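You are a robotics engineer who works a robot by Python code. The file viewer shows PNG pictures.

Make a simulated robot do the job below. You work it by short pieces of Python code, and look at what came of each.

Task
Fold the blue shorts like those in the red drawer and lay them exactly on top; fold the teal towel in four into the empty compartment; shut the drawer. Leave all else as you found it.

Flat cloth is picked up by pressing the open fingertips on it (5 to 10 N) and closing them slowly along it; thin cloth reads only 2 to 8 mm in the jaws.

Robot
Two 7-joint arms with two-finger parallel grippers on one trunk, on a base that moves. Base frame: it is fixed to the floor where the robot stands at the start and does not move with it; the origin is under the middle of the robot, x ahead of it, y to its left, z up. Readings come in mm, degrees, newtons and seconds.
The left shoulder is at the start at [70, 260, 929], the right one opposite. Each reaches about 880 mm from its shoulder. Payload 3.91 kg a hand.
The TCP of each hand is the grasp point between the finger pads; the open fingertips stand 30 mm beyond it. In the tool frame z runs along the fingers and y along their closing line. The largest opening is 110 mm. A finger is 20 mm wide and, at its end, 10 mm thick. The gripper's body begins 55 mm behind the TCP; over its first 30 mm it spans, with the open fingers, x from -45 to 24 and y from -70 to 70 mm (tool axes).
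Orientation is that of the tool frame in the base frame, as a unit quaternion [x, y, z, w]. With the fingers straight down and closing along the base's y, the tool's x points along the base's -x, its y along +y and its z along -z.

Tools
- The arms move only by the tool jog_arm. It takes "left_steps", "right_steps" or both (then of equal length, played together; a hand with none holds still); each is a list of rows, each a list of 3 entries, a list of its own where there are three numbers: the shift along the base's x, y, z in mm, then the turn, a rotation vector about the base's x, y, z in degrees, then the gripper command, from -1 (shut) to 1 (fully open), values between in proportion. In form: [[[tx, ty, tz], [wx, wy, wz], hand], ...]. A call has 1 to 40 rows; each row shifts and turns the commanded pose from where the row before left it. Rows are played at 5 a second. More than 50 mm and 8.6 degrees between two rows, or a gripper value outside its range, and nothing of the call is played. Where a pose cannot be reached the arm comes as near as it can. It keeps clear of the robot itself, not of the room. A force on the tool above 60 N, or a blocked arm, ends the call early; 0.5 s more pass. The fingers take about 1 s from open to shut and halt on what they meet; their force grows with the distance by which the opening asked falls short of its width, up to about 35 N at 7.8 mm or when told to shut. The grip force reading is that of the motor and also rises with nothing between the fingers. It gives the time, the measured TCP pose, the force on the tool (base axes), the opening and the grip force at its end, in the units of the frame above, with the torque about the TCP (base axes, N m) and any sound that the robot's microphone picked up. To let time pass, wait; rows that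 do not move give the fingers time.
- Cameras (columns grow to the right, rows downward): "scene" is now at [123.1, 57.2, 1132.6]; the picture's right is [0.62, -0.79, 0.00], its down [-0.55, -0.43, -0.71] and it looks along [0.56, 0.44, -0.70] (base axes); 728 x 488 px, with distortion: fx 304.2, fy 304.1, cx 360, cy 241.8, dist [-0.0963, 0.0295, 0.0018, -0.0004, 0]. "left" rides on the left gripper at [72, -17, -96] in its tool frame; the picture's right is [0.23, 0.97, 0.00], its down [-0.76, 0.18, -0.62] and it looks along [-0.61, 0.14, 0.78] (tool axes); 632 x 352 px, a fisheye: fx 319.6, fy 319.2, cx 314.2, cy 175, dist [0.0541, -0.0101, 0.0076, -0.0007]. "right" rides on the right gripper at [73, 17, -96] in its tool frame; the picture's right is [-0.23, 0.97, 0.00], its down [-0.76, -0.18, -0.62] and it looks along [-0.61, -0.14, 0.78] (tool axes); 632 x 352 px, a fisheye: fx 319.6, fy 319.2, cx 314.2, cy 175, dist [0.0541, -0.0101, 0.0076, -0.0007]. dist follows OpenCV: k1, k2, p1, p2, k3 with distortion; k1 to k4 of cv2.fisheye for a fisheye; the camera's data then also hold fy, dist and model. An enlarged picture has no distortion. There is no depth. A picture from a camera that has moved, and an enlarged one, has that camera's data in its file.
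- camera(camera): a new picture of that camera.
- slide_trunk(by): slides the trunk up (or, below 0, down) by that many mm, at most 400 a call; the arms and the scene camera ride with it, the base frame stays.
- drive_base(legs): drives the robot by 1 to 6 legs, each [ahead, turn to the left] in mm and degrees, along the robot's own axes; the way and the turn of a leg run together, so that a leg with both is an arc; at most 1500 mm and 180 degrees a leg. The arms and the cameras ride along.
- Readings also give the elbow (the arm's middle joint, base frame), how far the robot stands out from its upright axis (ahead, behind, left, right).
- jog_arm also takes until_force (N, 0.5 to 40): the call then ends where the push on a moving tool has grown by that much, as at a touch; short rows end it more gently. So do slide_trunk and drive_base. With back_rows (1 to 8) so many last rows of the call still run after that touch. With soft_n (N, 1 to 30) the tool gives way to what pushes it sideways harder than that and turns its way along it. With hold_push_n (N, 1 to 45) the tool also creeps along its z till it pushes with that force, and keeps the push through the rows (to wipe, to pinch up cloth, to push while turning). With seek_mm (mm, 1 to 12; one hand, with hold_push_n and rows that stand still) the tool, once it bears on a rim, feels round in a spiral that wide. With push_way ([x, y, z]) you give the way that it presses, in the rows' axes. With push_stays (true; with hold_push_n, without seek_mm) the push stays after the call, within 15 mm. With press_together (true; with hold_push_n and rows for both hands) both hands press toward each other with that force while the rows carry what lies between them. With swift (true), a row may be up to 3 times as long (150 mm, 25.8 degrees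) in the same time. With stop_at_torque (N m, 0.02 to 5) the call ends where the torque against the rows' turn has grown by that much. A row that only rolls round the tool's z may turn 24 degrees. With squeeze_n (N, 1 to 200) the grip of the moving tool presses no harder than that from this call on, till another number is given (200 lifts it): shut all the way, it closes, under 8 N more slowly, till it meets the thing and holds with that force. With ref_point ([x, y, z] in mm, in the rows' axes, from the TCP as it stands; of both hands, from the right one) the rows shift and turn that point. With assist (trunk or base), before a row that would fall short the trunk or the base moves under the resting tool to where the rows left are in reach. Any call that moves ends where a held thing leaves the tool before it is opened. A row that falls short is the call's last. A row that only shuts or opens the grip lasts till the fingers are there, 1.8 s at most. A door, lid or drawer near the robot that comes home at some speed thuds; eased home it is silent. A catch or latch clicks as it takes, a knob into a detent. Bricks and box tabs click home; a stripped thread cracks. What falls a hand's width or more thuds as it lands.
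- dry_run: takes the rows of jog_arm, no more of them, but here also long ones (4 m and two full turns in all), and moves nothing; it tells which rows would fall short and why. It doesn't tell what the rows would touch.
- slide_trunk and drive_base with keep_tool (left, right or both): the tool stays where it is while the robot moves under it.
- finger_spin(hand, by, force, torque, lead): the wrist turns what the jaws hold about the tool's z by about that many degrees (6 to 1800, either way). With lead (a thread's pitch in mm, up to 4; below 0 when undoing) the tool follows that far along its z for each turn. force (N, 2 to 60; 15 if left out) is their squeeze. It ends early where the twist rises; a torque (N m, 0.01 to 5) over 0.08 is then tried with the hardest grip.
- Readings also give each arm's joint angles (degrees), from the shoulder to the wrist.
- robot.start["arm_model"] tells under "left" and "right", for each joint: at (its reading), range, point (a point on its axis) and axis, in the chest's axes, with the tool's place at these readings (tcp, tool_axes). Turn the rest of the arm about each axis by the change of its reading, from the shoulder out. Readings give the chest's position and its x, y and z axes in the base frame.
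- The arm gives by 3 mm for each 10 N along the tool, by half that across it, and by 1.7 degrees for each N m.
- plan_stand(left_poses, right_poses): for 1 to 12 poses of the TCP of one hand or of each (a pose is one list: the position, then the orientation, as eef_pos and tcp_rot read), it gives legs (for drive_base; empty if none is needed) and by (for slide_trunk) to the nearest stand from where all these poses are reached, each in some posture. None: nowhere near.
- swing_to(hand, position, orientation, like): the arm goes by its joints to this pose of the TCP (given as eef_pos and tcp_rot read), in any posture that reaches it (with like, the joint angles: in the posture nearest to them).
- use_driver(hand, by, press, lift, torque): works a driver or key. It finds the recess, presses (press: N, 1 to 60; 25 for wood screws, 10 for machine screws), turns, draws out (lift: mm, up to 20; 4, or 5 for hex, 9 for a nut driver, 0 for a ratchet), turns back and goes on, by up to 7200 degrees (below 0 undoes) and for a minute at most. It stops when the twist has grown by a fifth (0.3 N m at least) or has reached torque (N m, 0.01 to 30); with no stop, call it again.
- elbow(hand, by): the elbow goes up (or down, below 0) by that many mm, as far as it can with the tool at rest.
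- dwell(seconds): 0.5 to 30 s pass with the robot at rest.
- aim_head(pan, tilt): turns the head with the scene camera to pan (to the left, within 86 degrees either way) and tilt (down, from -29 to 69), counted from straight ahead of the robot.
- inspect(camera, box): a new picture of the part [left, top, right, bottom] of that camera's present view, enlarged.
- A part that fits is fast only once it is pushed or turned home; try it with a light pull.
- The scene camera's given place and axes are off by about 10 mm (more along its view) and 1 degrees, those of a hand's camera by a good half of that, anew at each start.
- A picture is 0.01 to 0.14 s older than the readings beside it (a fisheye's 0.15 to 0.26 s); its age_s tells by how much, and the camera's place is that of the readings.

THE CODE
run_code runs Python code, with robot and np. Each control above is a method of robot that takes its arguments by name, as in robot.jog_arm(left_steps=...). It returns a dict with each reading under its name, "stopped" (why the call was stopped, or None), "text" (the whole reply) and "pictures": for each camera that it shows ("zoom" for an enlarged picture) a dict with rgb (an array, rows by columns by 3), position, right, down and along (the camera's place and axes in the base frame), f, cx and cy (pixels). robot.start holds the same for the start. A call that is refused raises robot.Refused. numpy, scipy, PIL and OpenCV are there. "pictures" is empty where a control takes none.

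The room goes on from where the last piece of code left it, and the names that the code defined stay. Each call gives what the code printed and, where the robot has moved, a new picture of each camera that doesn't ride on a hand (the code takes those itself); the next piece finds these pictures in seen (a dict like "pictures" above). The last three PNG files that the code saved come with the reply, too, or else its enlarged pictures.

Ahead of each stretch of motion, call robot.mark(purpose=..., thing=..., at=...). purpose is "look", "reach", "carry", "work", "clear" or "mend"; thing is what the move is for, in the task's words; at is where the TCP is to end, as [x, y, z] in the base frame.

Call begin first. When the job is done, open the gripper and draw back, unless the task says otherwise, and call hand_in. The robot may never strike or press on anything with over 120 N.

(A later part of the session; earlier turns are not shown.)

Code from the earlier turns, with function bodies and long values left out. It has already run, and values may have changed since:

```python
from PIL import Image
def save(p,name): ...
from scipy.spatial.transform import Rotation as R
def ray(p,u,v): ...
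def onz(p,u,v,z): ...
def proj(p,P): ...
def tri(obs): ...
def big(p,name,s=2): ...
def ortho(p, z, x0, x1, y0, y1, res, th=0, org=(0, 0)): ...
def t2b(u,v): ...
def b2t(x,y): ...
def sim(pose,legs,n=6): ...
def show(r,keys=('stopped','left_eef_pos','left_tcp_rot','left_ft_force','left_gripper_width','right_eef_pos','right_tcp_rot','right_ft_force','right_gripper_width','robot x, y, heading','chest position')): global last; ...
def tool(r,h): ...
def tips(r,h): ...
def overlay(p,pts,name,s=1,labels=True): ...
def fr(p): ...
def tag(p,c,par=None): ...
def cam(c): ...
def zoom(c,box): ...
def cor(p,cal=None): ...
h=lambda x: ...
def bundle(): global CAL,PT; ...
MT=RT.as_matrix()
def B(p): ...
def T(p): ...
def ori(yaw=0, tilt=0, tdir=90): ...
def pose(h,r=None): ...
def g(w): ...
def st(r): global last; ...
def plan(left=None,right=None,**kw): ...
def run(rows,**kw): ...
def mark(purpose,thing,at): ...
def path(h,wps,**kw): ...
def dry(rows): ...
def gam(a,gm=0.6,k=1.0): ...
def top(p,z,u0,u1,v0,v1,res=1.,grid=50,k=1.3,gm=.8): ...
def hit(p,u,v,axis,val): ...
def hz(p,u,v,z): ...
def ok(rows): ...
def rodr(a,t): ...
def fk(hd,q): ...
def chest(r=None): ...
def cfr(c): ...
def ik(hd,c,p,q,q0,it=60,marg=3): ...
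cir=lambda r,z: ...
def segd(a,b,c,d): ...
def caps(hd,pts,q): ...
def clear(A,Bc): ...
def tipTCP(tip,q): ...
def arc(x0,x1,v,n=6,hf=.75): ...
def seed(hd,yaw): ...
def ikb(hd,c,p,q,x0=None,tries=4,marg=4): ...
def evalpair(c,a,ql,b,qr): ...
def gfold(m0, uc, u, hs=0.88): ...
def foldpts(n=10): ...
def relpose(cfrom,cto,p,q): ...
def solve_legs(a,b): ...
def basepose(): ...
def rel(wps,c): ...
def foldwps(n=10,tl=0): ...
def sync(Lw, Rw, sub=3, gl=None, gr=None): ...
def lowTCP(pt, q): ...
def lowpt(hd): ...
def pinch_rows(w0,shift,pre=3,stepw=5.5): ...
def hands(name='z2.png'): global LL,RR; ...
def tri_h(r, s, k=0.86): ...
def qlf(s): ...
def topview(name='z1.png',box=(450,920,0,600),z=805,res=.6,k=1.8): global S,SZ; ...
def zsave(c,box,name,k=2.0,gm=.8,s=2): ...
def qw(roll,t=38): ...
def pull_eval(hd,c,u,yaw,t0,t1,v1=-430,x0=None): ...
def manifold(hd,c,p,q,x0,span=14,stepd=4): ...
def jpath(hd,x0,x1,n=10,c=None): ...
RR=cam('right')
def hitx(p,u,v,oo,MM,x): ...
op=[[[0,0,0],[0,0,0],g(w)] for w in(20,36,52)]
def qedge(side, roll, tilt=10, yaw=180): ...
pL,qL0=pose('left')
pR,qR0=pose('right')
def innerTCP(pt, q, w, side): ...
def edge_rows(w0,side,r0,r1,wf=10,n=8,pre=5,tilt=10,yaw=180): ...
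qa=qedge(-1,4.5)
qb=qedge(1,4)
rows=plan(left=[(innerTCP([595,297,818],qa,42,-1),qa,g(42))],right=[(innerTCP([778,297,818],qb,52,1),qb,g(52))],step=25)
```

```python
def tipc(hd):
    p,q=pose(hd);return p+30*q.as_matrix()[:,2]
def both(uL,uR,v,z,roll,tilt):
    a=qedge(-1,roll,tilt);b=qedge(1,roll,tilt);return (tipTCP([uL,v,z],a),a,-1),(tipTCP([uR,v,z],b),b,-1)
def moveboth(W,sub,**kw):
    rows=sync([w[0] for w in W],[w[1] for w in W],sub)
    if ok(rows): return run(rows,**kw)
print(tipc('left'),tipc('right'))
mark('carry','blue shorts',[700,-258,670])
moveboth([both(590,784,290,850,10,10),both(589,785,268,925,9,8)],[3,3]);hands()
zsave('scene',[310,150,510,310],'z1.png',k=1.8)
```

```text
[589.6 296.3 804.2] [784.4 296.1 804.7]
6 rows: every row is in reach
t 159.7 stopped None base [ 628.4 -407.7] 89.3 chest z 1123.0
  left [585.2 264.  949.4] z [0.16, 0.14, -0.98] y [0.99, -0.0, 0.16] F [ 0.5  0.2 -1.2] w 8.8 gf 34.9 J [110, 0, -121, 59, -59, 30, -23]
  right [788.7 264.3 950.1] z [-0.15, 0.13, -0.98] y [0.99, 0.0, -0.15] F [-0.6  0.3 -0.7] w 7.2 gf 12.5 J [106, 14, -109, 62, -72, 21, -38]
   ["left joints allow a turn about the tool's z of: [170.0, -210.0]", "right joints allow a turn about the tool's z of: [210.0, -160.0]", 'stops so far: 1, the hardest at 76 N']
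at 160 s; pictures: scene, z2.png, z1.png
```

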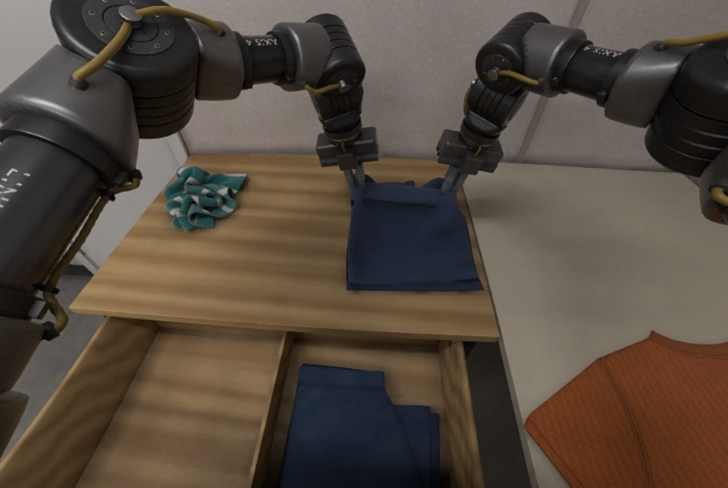

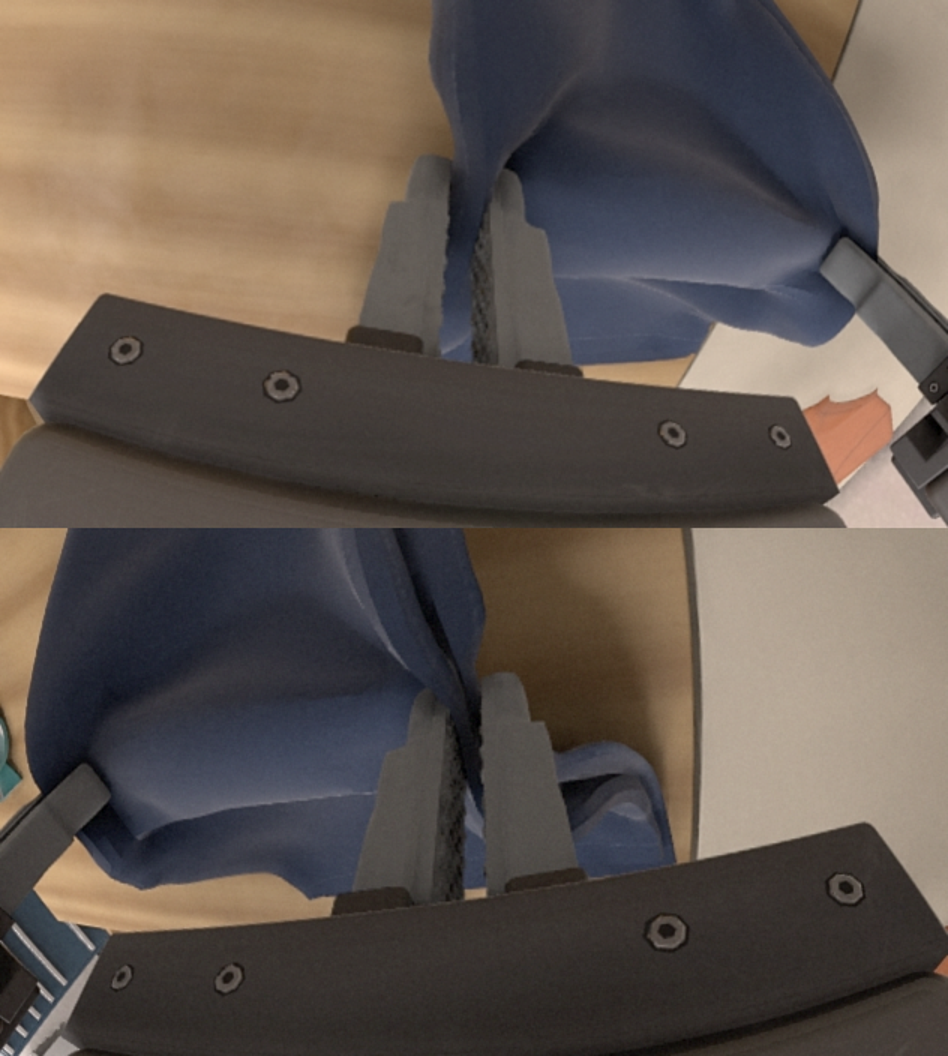

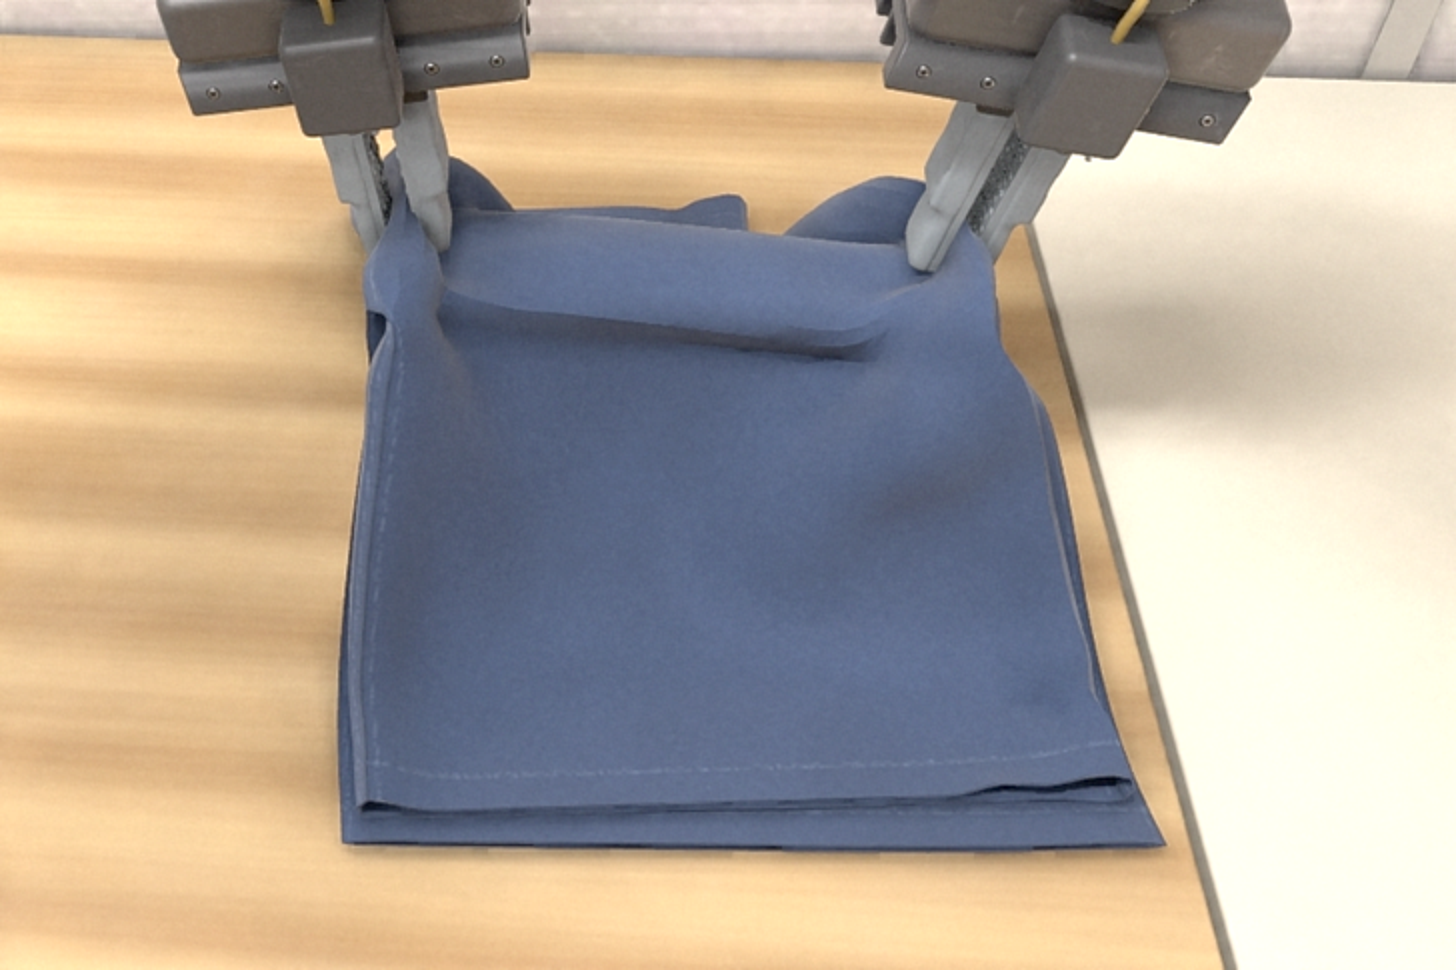

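```python
moveboth([both(580,777,245,1010,8,6),both(560,757,215,1052,7,4),both(530,727,160,1040,6,2),both(510,707,100,1005,5,0)],[3,3,3,3]);hands()
zsave('scene',[230,100,500,380],'z1.png',k=1.8)
```

```text
12 rows: every row is in reach
t 163.3 stopped None base [ 628.4 -407.7] 89.3 chest z 1121.9
  left [ 507.5  100.  1034.8] z [0.09, 0.0, -1.0] y [1.0, -0.0, 0.09] F [ 0.9  0.2 -1.6] w 8.8 gf 34.5 J [127, 19, -113, 103, -67, 32, -5]
  right [ 709.6  100.1 1034.8] z [-0.09, -0.0, -1.0] y [1.0, -0.0, -0.09] F [-1.2  0.1 -1. ] w 7.2 gf 12.5 J [125, 12, -109, 98, -68, 32, -3]
   ["left joints allow a turn about the tool's z of: [180.0, -180.0]", "right joints allow a turn about the tool's z of: [170.0, -180.0]", 'stops so far: 1, the hardest at 76 N']
at 164 s; pictures: scene, z2.png, z1.png
```

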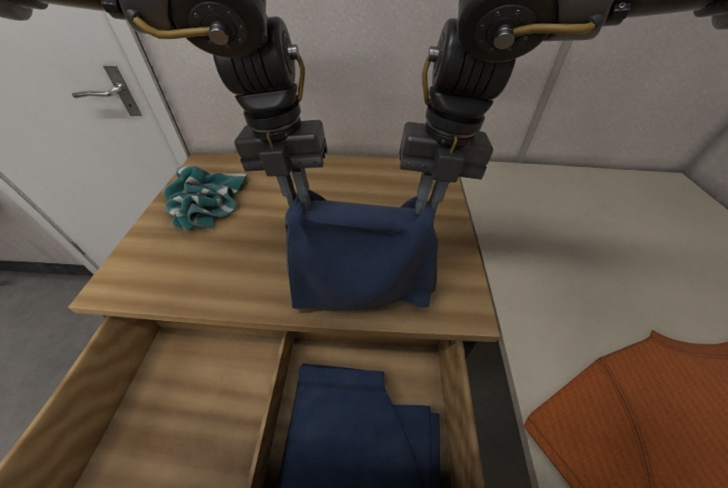

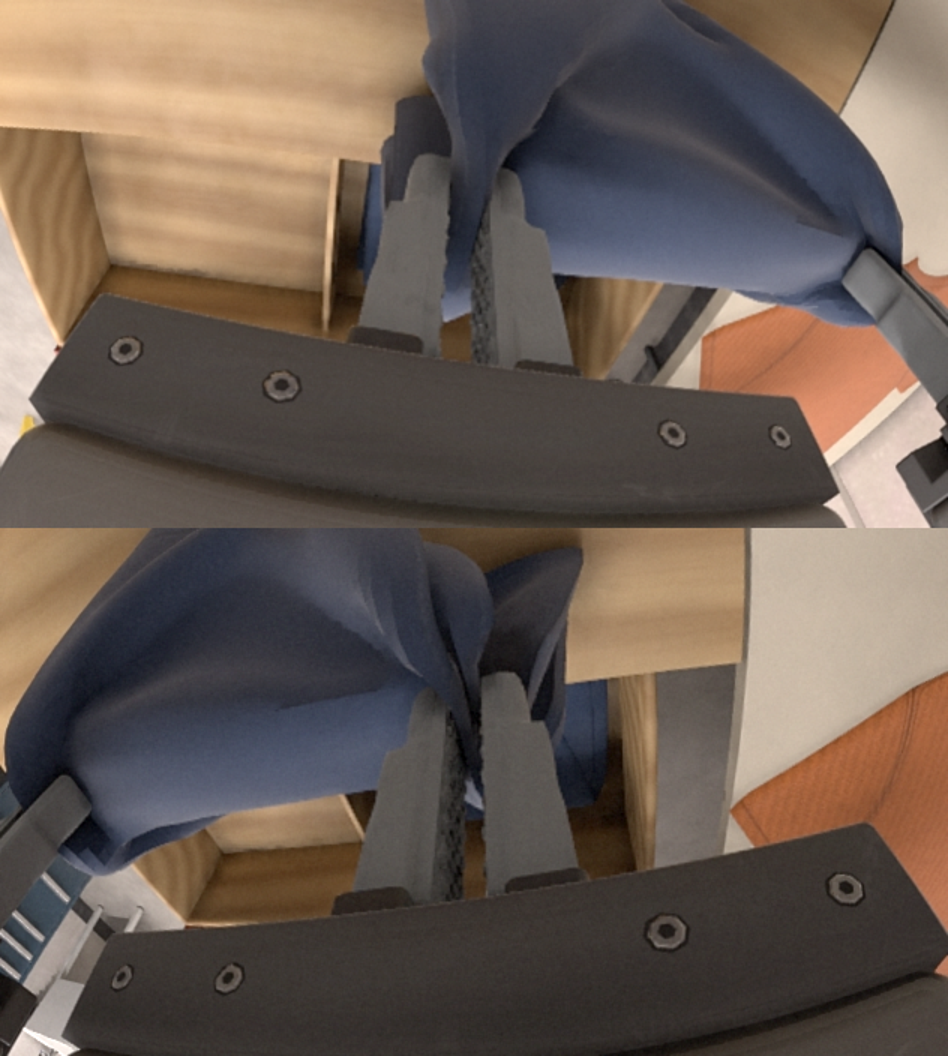

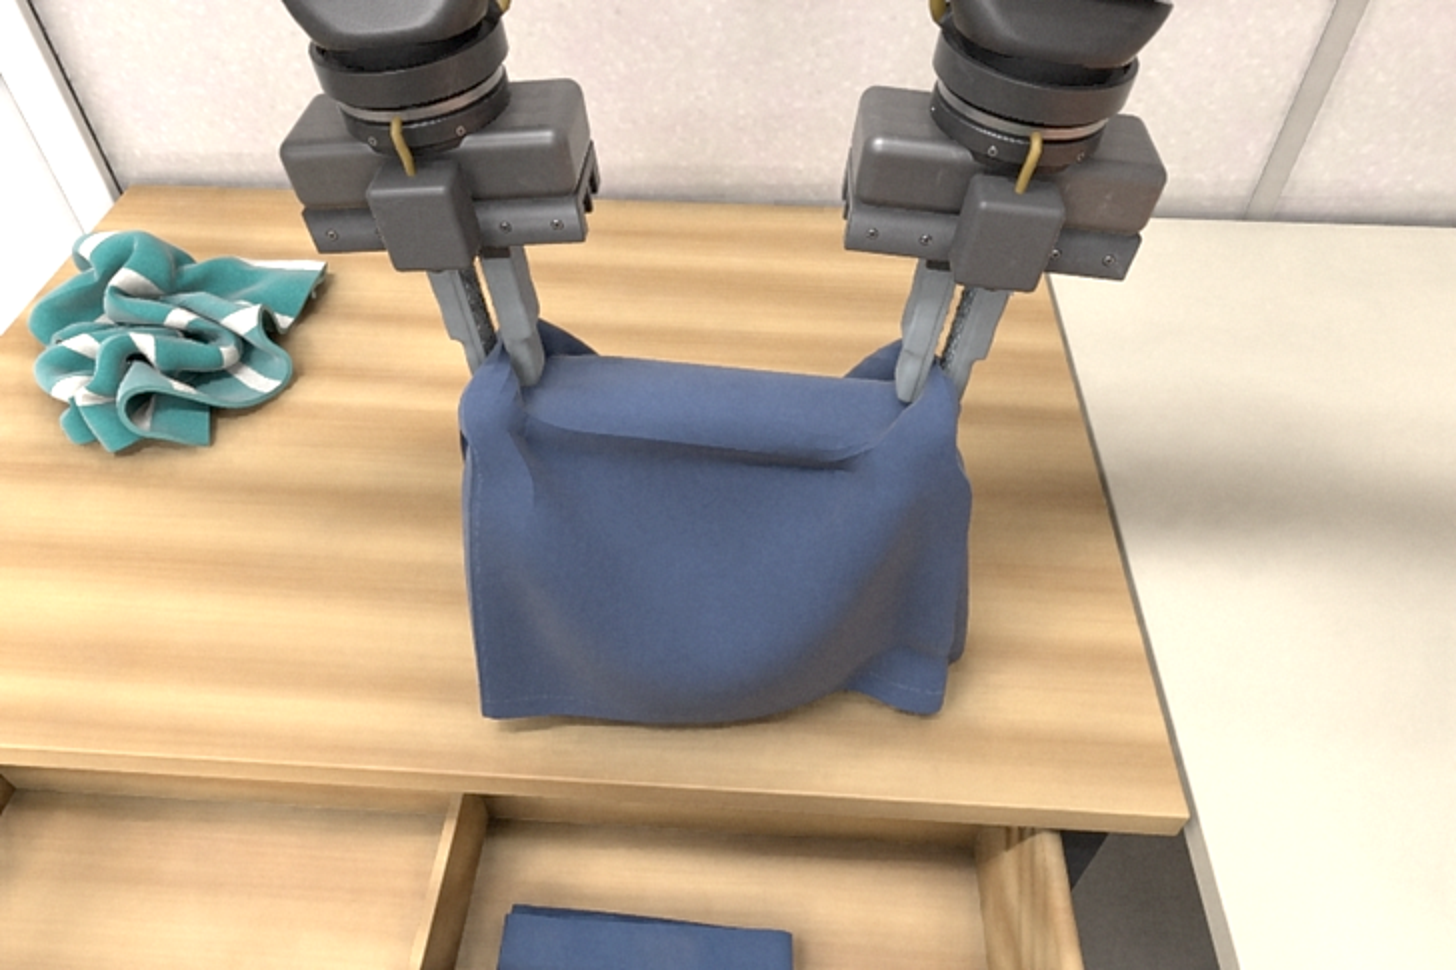

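```python
r=robot.drive_base(legs=[[-160,0]]);st(r)
robot.aim_head(pan=0,tilt=58)
print(tipc('left'),tipc('right'))
moveboth([both(508,705,-58,950,5,12),both(508,705,-52,895,5,22)],[3,3]);hands()
zsave('scene',[220,60,500,400],'z1.png',k=1.8)
```

```text
t 166.2 stopped None base [ 629.4 -563.6] 89.8 chest z 1121.8
  left [ 504.6  -54.8 1032.8] z [0.09, -0.0, -1.0] y [1.0, 0.0, 0.09] F [ 1.2  0.7 -1.9] w 8.8 gf 34.8 J [127, 19, -113, 103, -67, 32, -5]
  right [ 707.3  -53.4 1032.9] z [-0.09, -0.0, -1.0] y [1.0, -0.0, -0.09] F [-1.3  0.2 -0.7] w 7.2 gf 13.5 J [125, 12, -110, 98, -68, 32, -3]
   ['stops so far: 1, the hardest at 76 N']
[ 507.2  -54.8 1002.9] [ 704.5  -53.5 1003. ]
6 rows: every row is in reach
t 169.3 stopped None base [ 629.4 -563.9] 89.7 chest z 1121.1
  left [505.8 -66.  923.7] z [0.08, 0.38, -0.92] y [1.0, -0.01, 0.09] F [ 0.6  0.1 -2.1] w 8.8 gf 35.3 J [117, 19, -116, 124, -62, -11, 13]
  right [706.7 -66.  923.6] z [-0.08, 0.38, -0.92] y [1.0, 0.0, -0.09] F [-0.8  0.2 -1.1] w 7.2 gf 12.6 J [116, 11, -114, 120, -64, -10, 17]
   ["left joints allow a turn about the tool's z of: [180.0, -160.0]", "right joints allow a turn about the tool's z of: [150.0, -190.0]", 'stops so far: 1, the hardest at 76 N']
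at 171 s; pictures: scene, z2.png, z1.png
```

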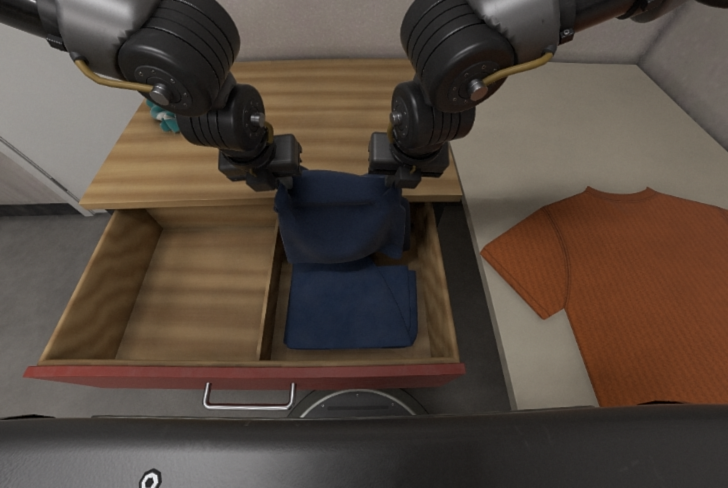

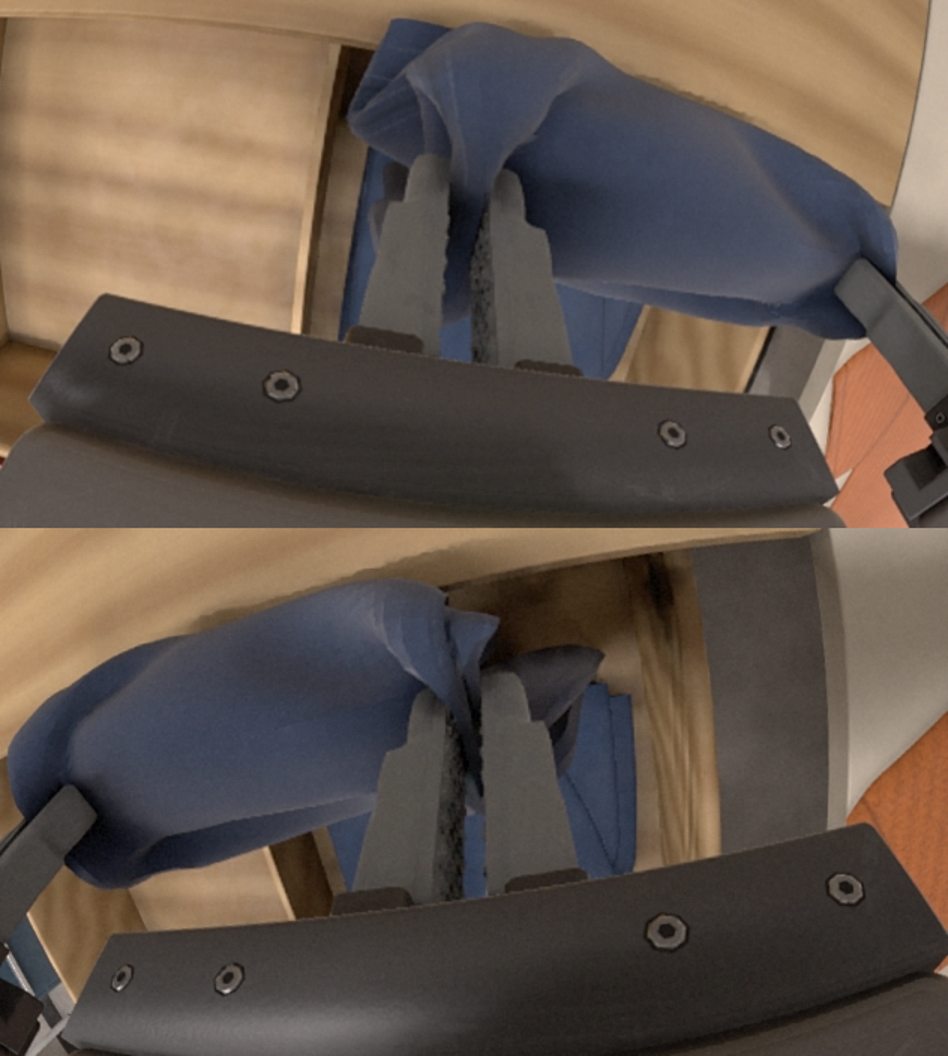

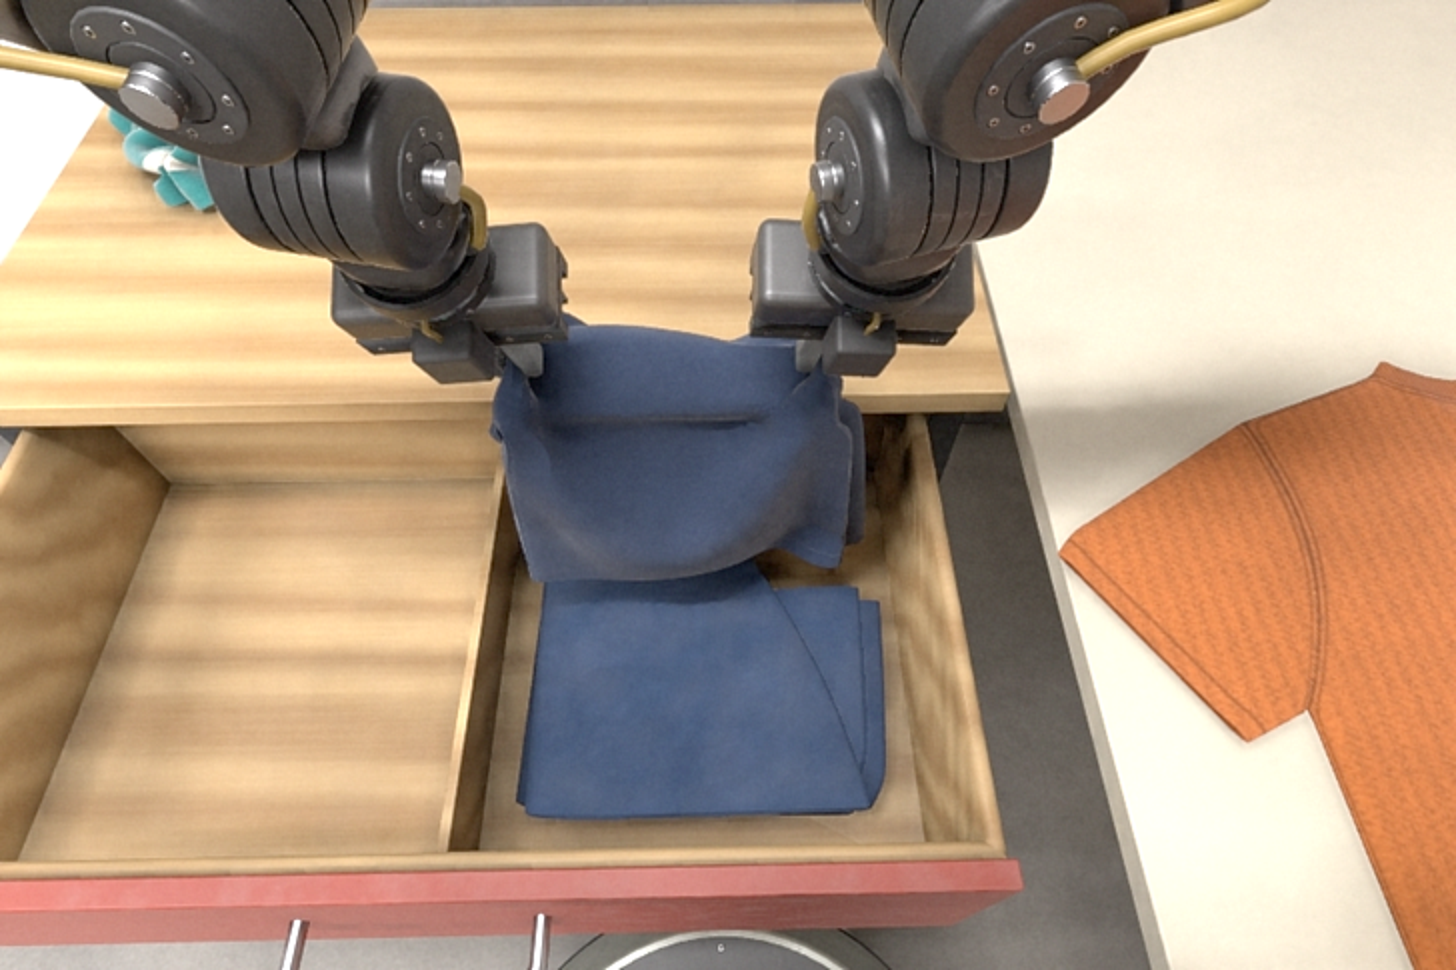

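```python
Za=zsave('left',[200,0,420,170],'z1.png',k=2.2,s=1.7);Zb=zsave('right',[220,0,440,190],'z2.png',k=2.2,s=1.7)
print(hz(LL,390/1.5,20/1.5,803),hz(LL,440/1.5,22/1.5,803),hz(LL,350/1.5,115/1.5,780))
```

```text
[475.6   8.4 803. ] [498.8  12.3 803. ] [464.  -39.6 780. ]
at 172 s; pictures: z1.png, z2.png
```

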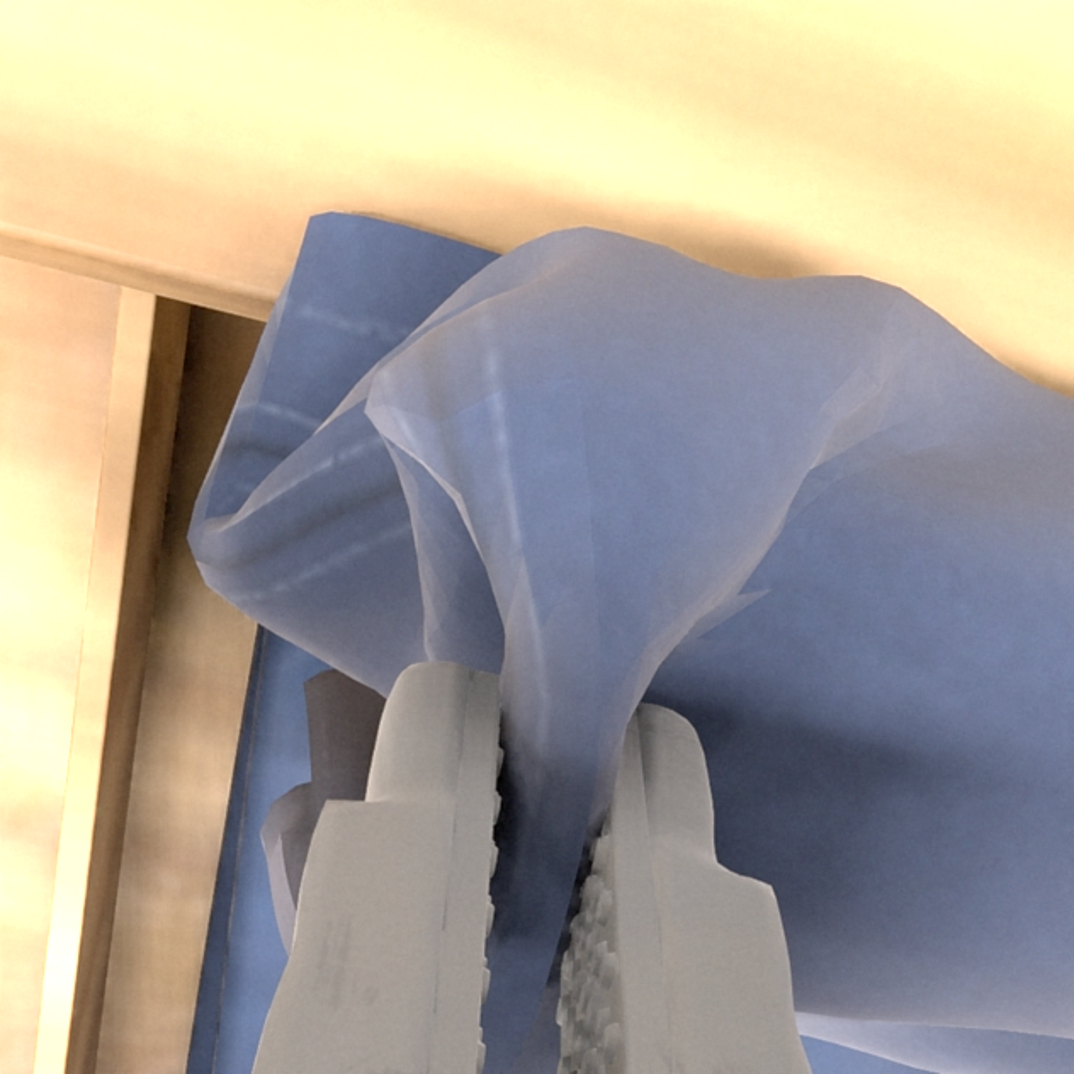

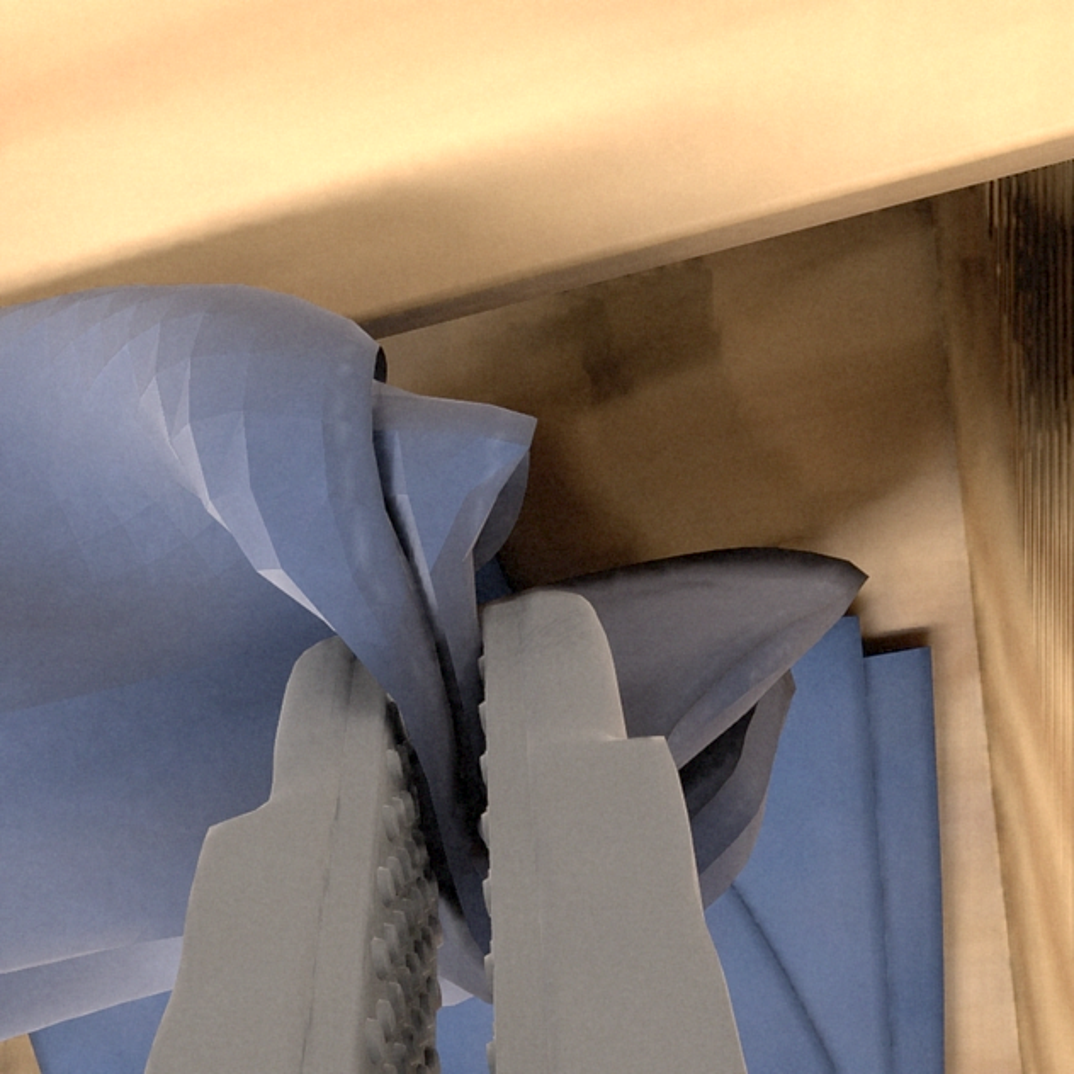

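```python
moveboth([both(509,706,-62,865,5,24),both(510,707,-92,836,5,22)],[2,3]);hands()
zsave('scene',[240,140,480,370],'z1.png',k=2)
```

```text
5 rows: every row is in reach
t 173.1 stopped None base [ 629.4 -563.9] 89.7 chest z 1121.3
  left [ 507.9 -103.   864. ] z [0.08, 0.37, -0.93] y [1.0, 0.01, 0.09] F [ 0.8  0.2 -2.4] w 8.8 gf 34.9 J [110, 15, -120, 130, -62, -22, 22]
  right [ 710.1 -103.4  864.1] z [-0.08, 0.37, -0.92] y [1.0, -0.01, -0.09] F [-0.9  0.2 -1.1] w 7.2 gf 12.9 J [109, 8, -117, 126, -64, -20, 25]
   ["left joints allow a turn about the tool's z of: [190.0, -150.0]", "right joints allow a turn about the tool's z of: [140.0, -200.0]", 'stops so far: 1, the hardest at 76 N']
at 174 s; pictures: scene, z2.png, z1.png
```

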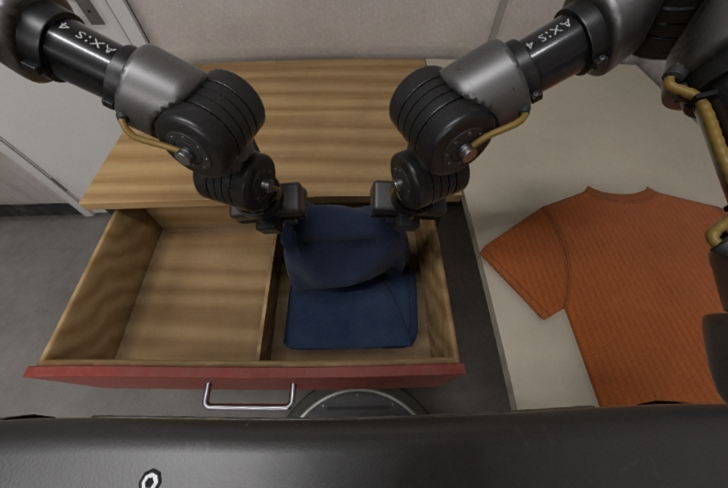

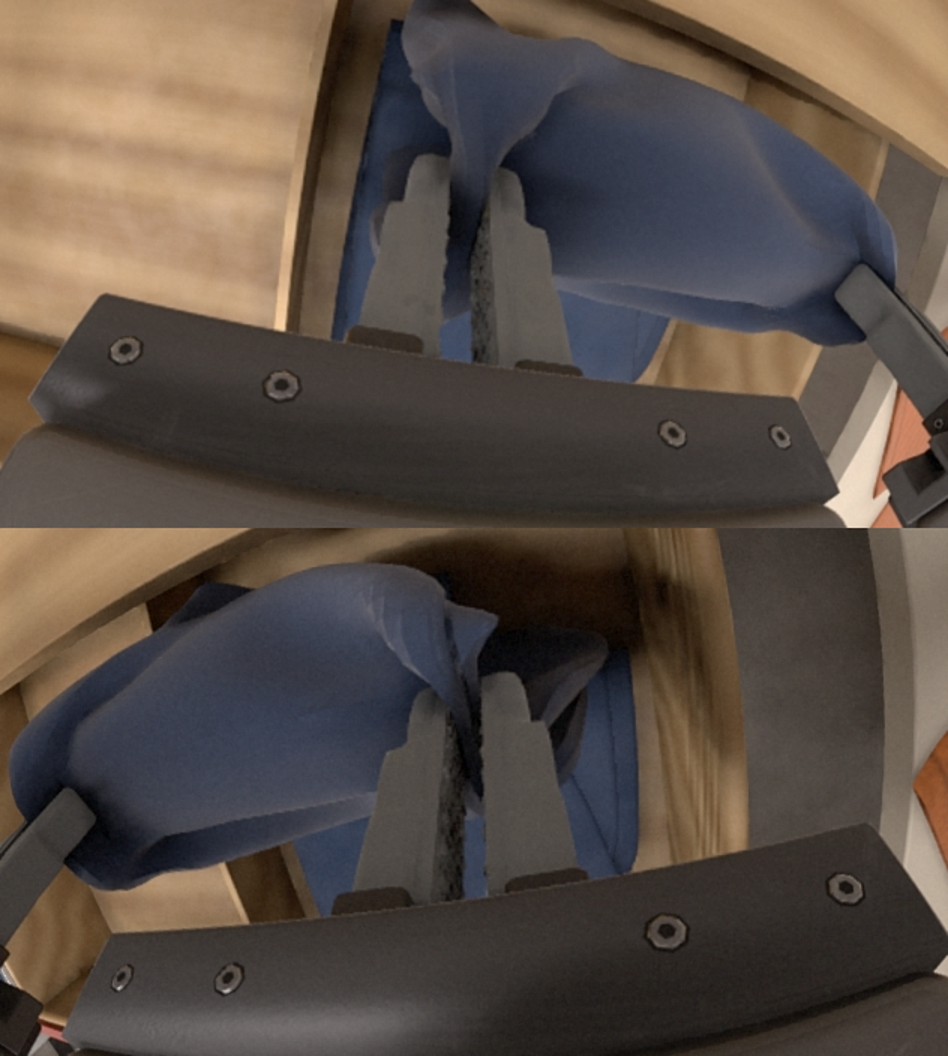

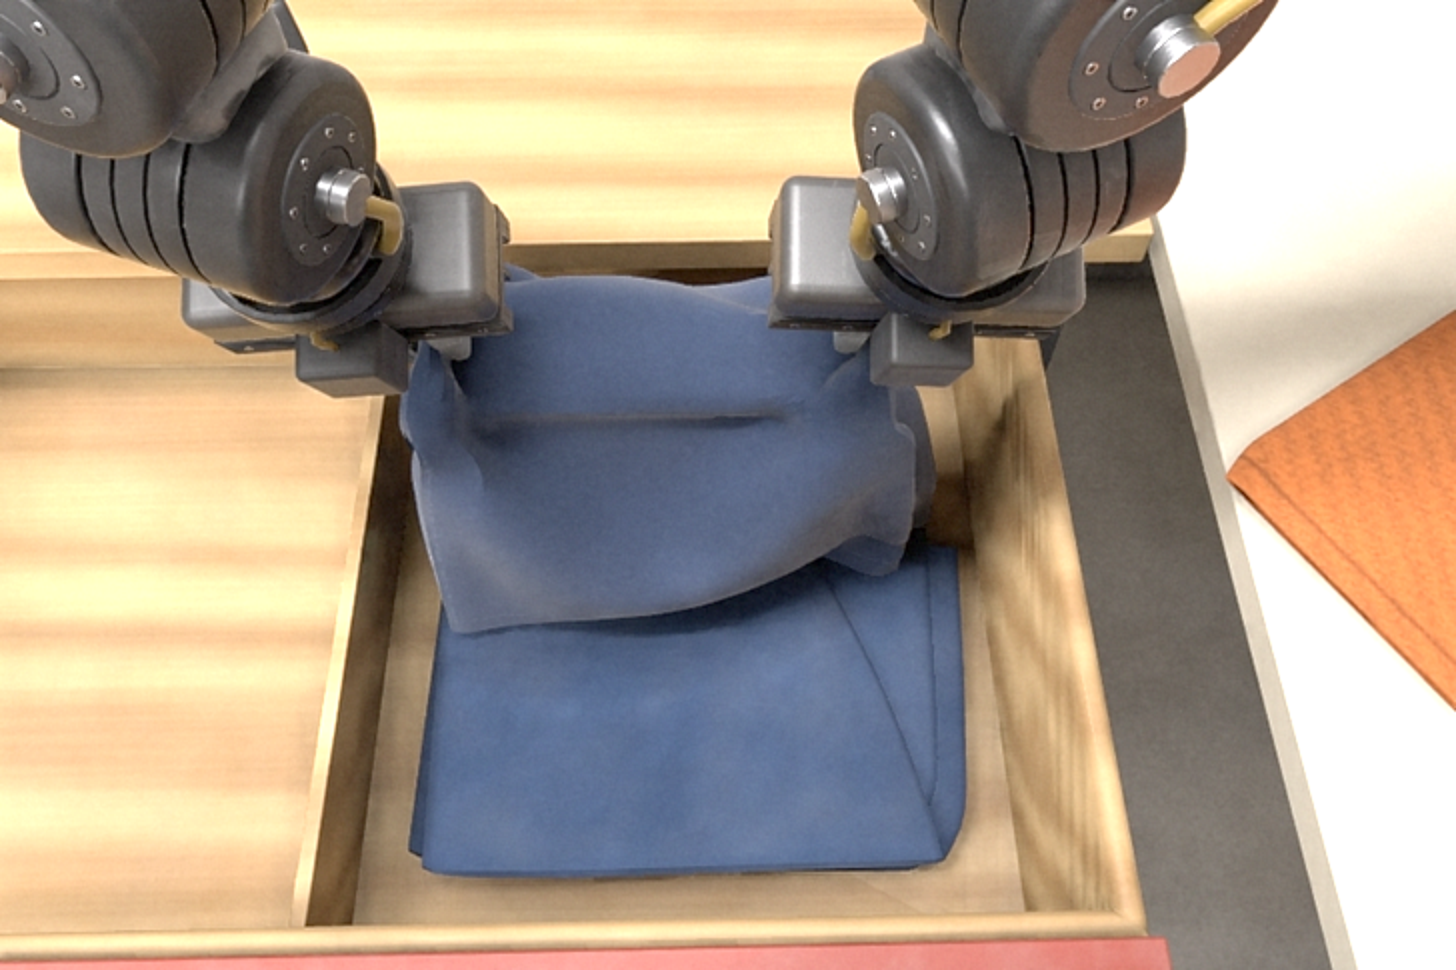

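```python
moveboth([both(511,708,-145,785,5,16),both(511,708,-200,722,4,8),both(511,708,-240,672,3,2)],[3,3,3]);hands()
zsave('scene',[240,160,480,390],'z1.png',k=2)
```

```text
9 rows: every row is in reach
t 178.0 stopped None base [ 629.4 -563.9] 89.7 chest z 1121.4
  left [ 509.6 -241.1  702.3] z [0.05, 0.04, -1.0] y [1.0, 0.0, 0.05] F [ 0.6  0.1 -0.7] w 8.8 gf 34.6 J [87, 10, -128, 128, -58, -28, 22]
  right [ 710.1 -240.8  702.7] z [-0.05, 0.04, -1.0] y [1.0, 0.0, -0.05] F [-0.6  0.5  0.1] w 7.2 gf 12.2 J [87, 3, -126, 124, -59, -26, 25]
   ["left joints allow a turn about the tool's z of: [190.0, -150.0]", "right joints allow a turn about the tool's z of: [150.0, -200.0]", 'stops so far: 1, the hardest at 76 N']
at 178 s; pictures: scene, z2.png, z1.png
```

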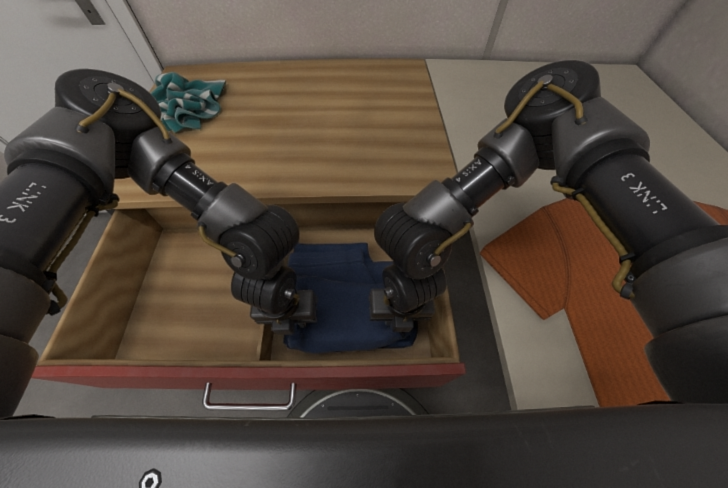

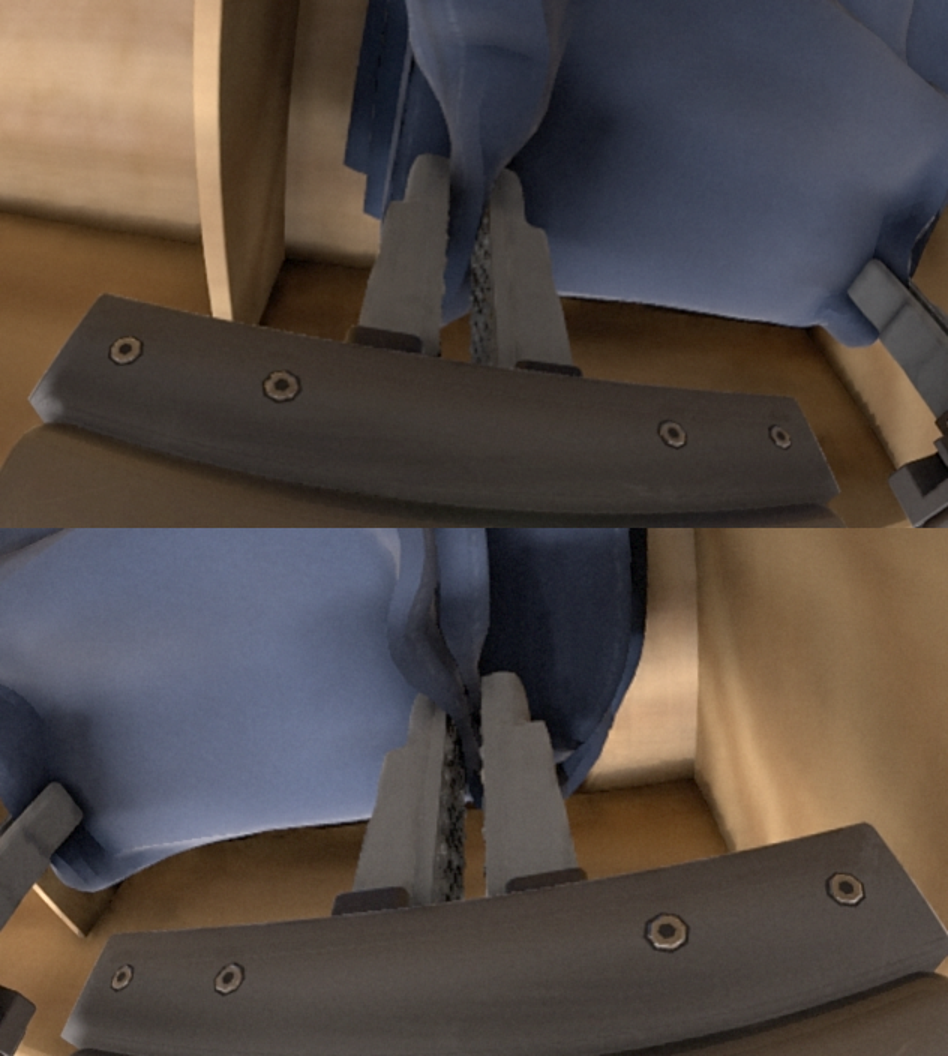

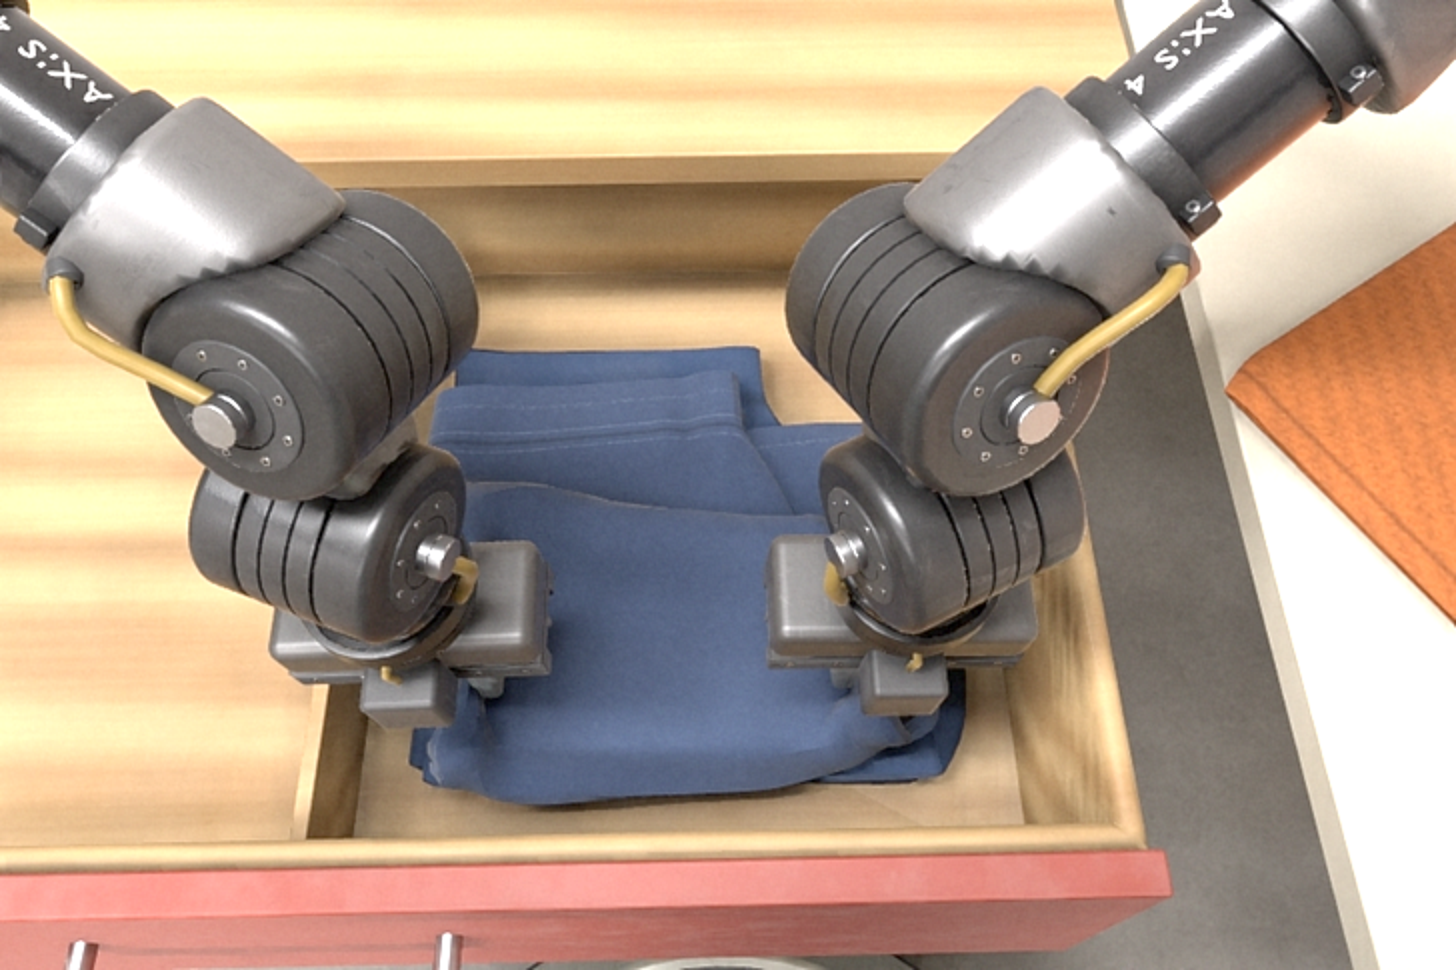

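```python
topview('z1.png',box=(400,820,-370,70),z=642,res=.45,k=2.2)
Image.fromarray(np.hstack([top(LL,645,420,620,-340,-140,0.3,k=1.8),top(RR,645,620,820,-340,-140,0.3,k=1.8)])).save('z3.png')
```

```text
at 178 s; pictures: z1.png, z3.png
```

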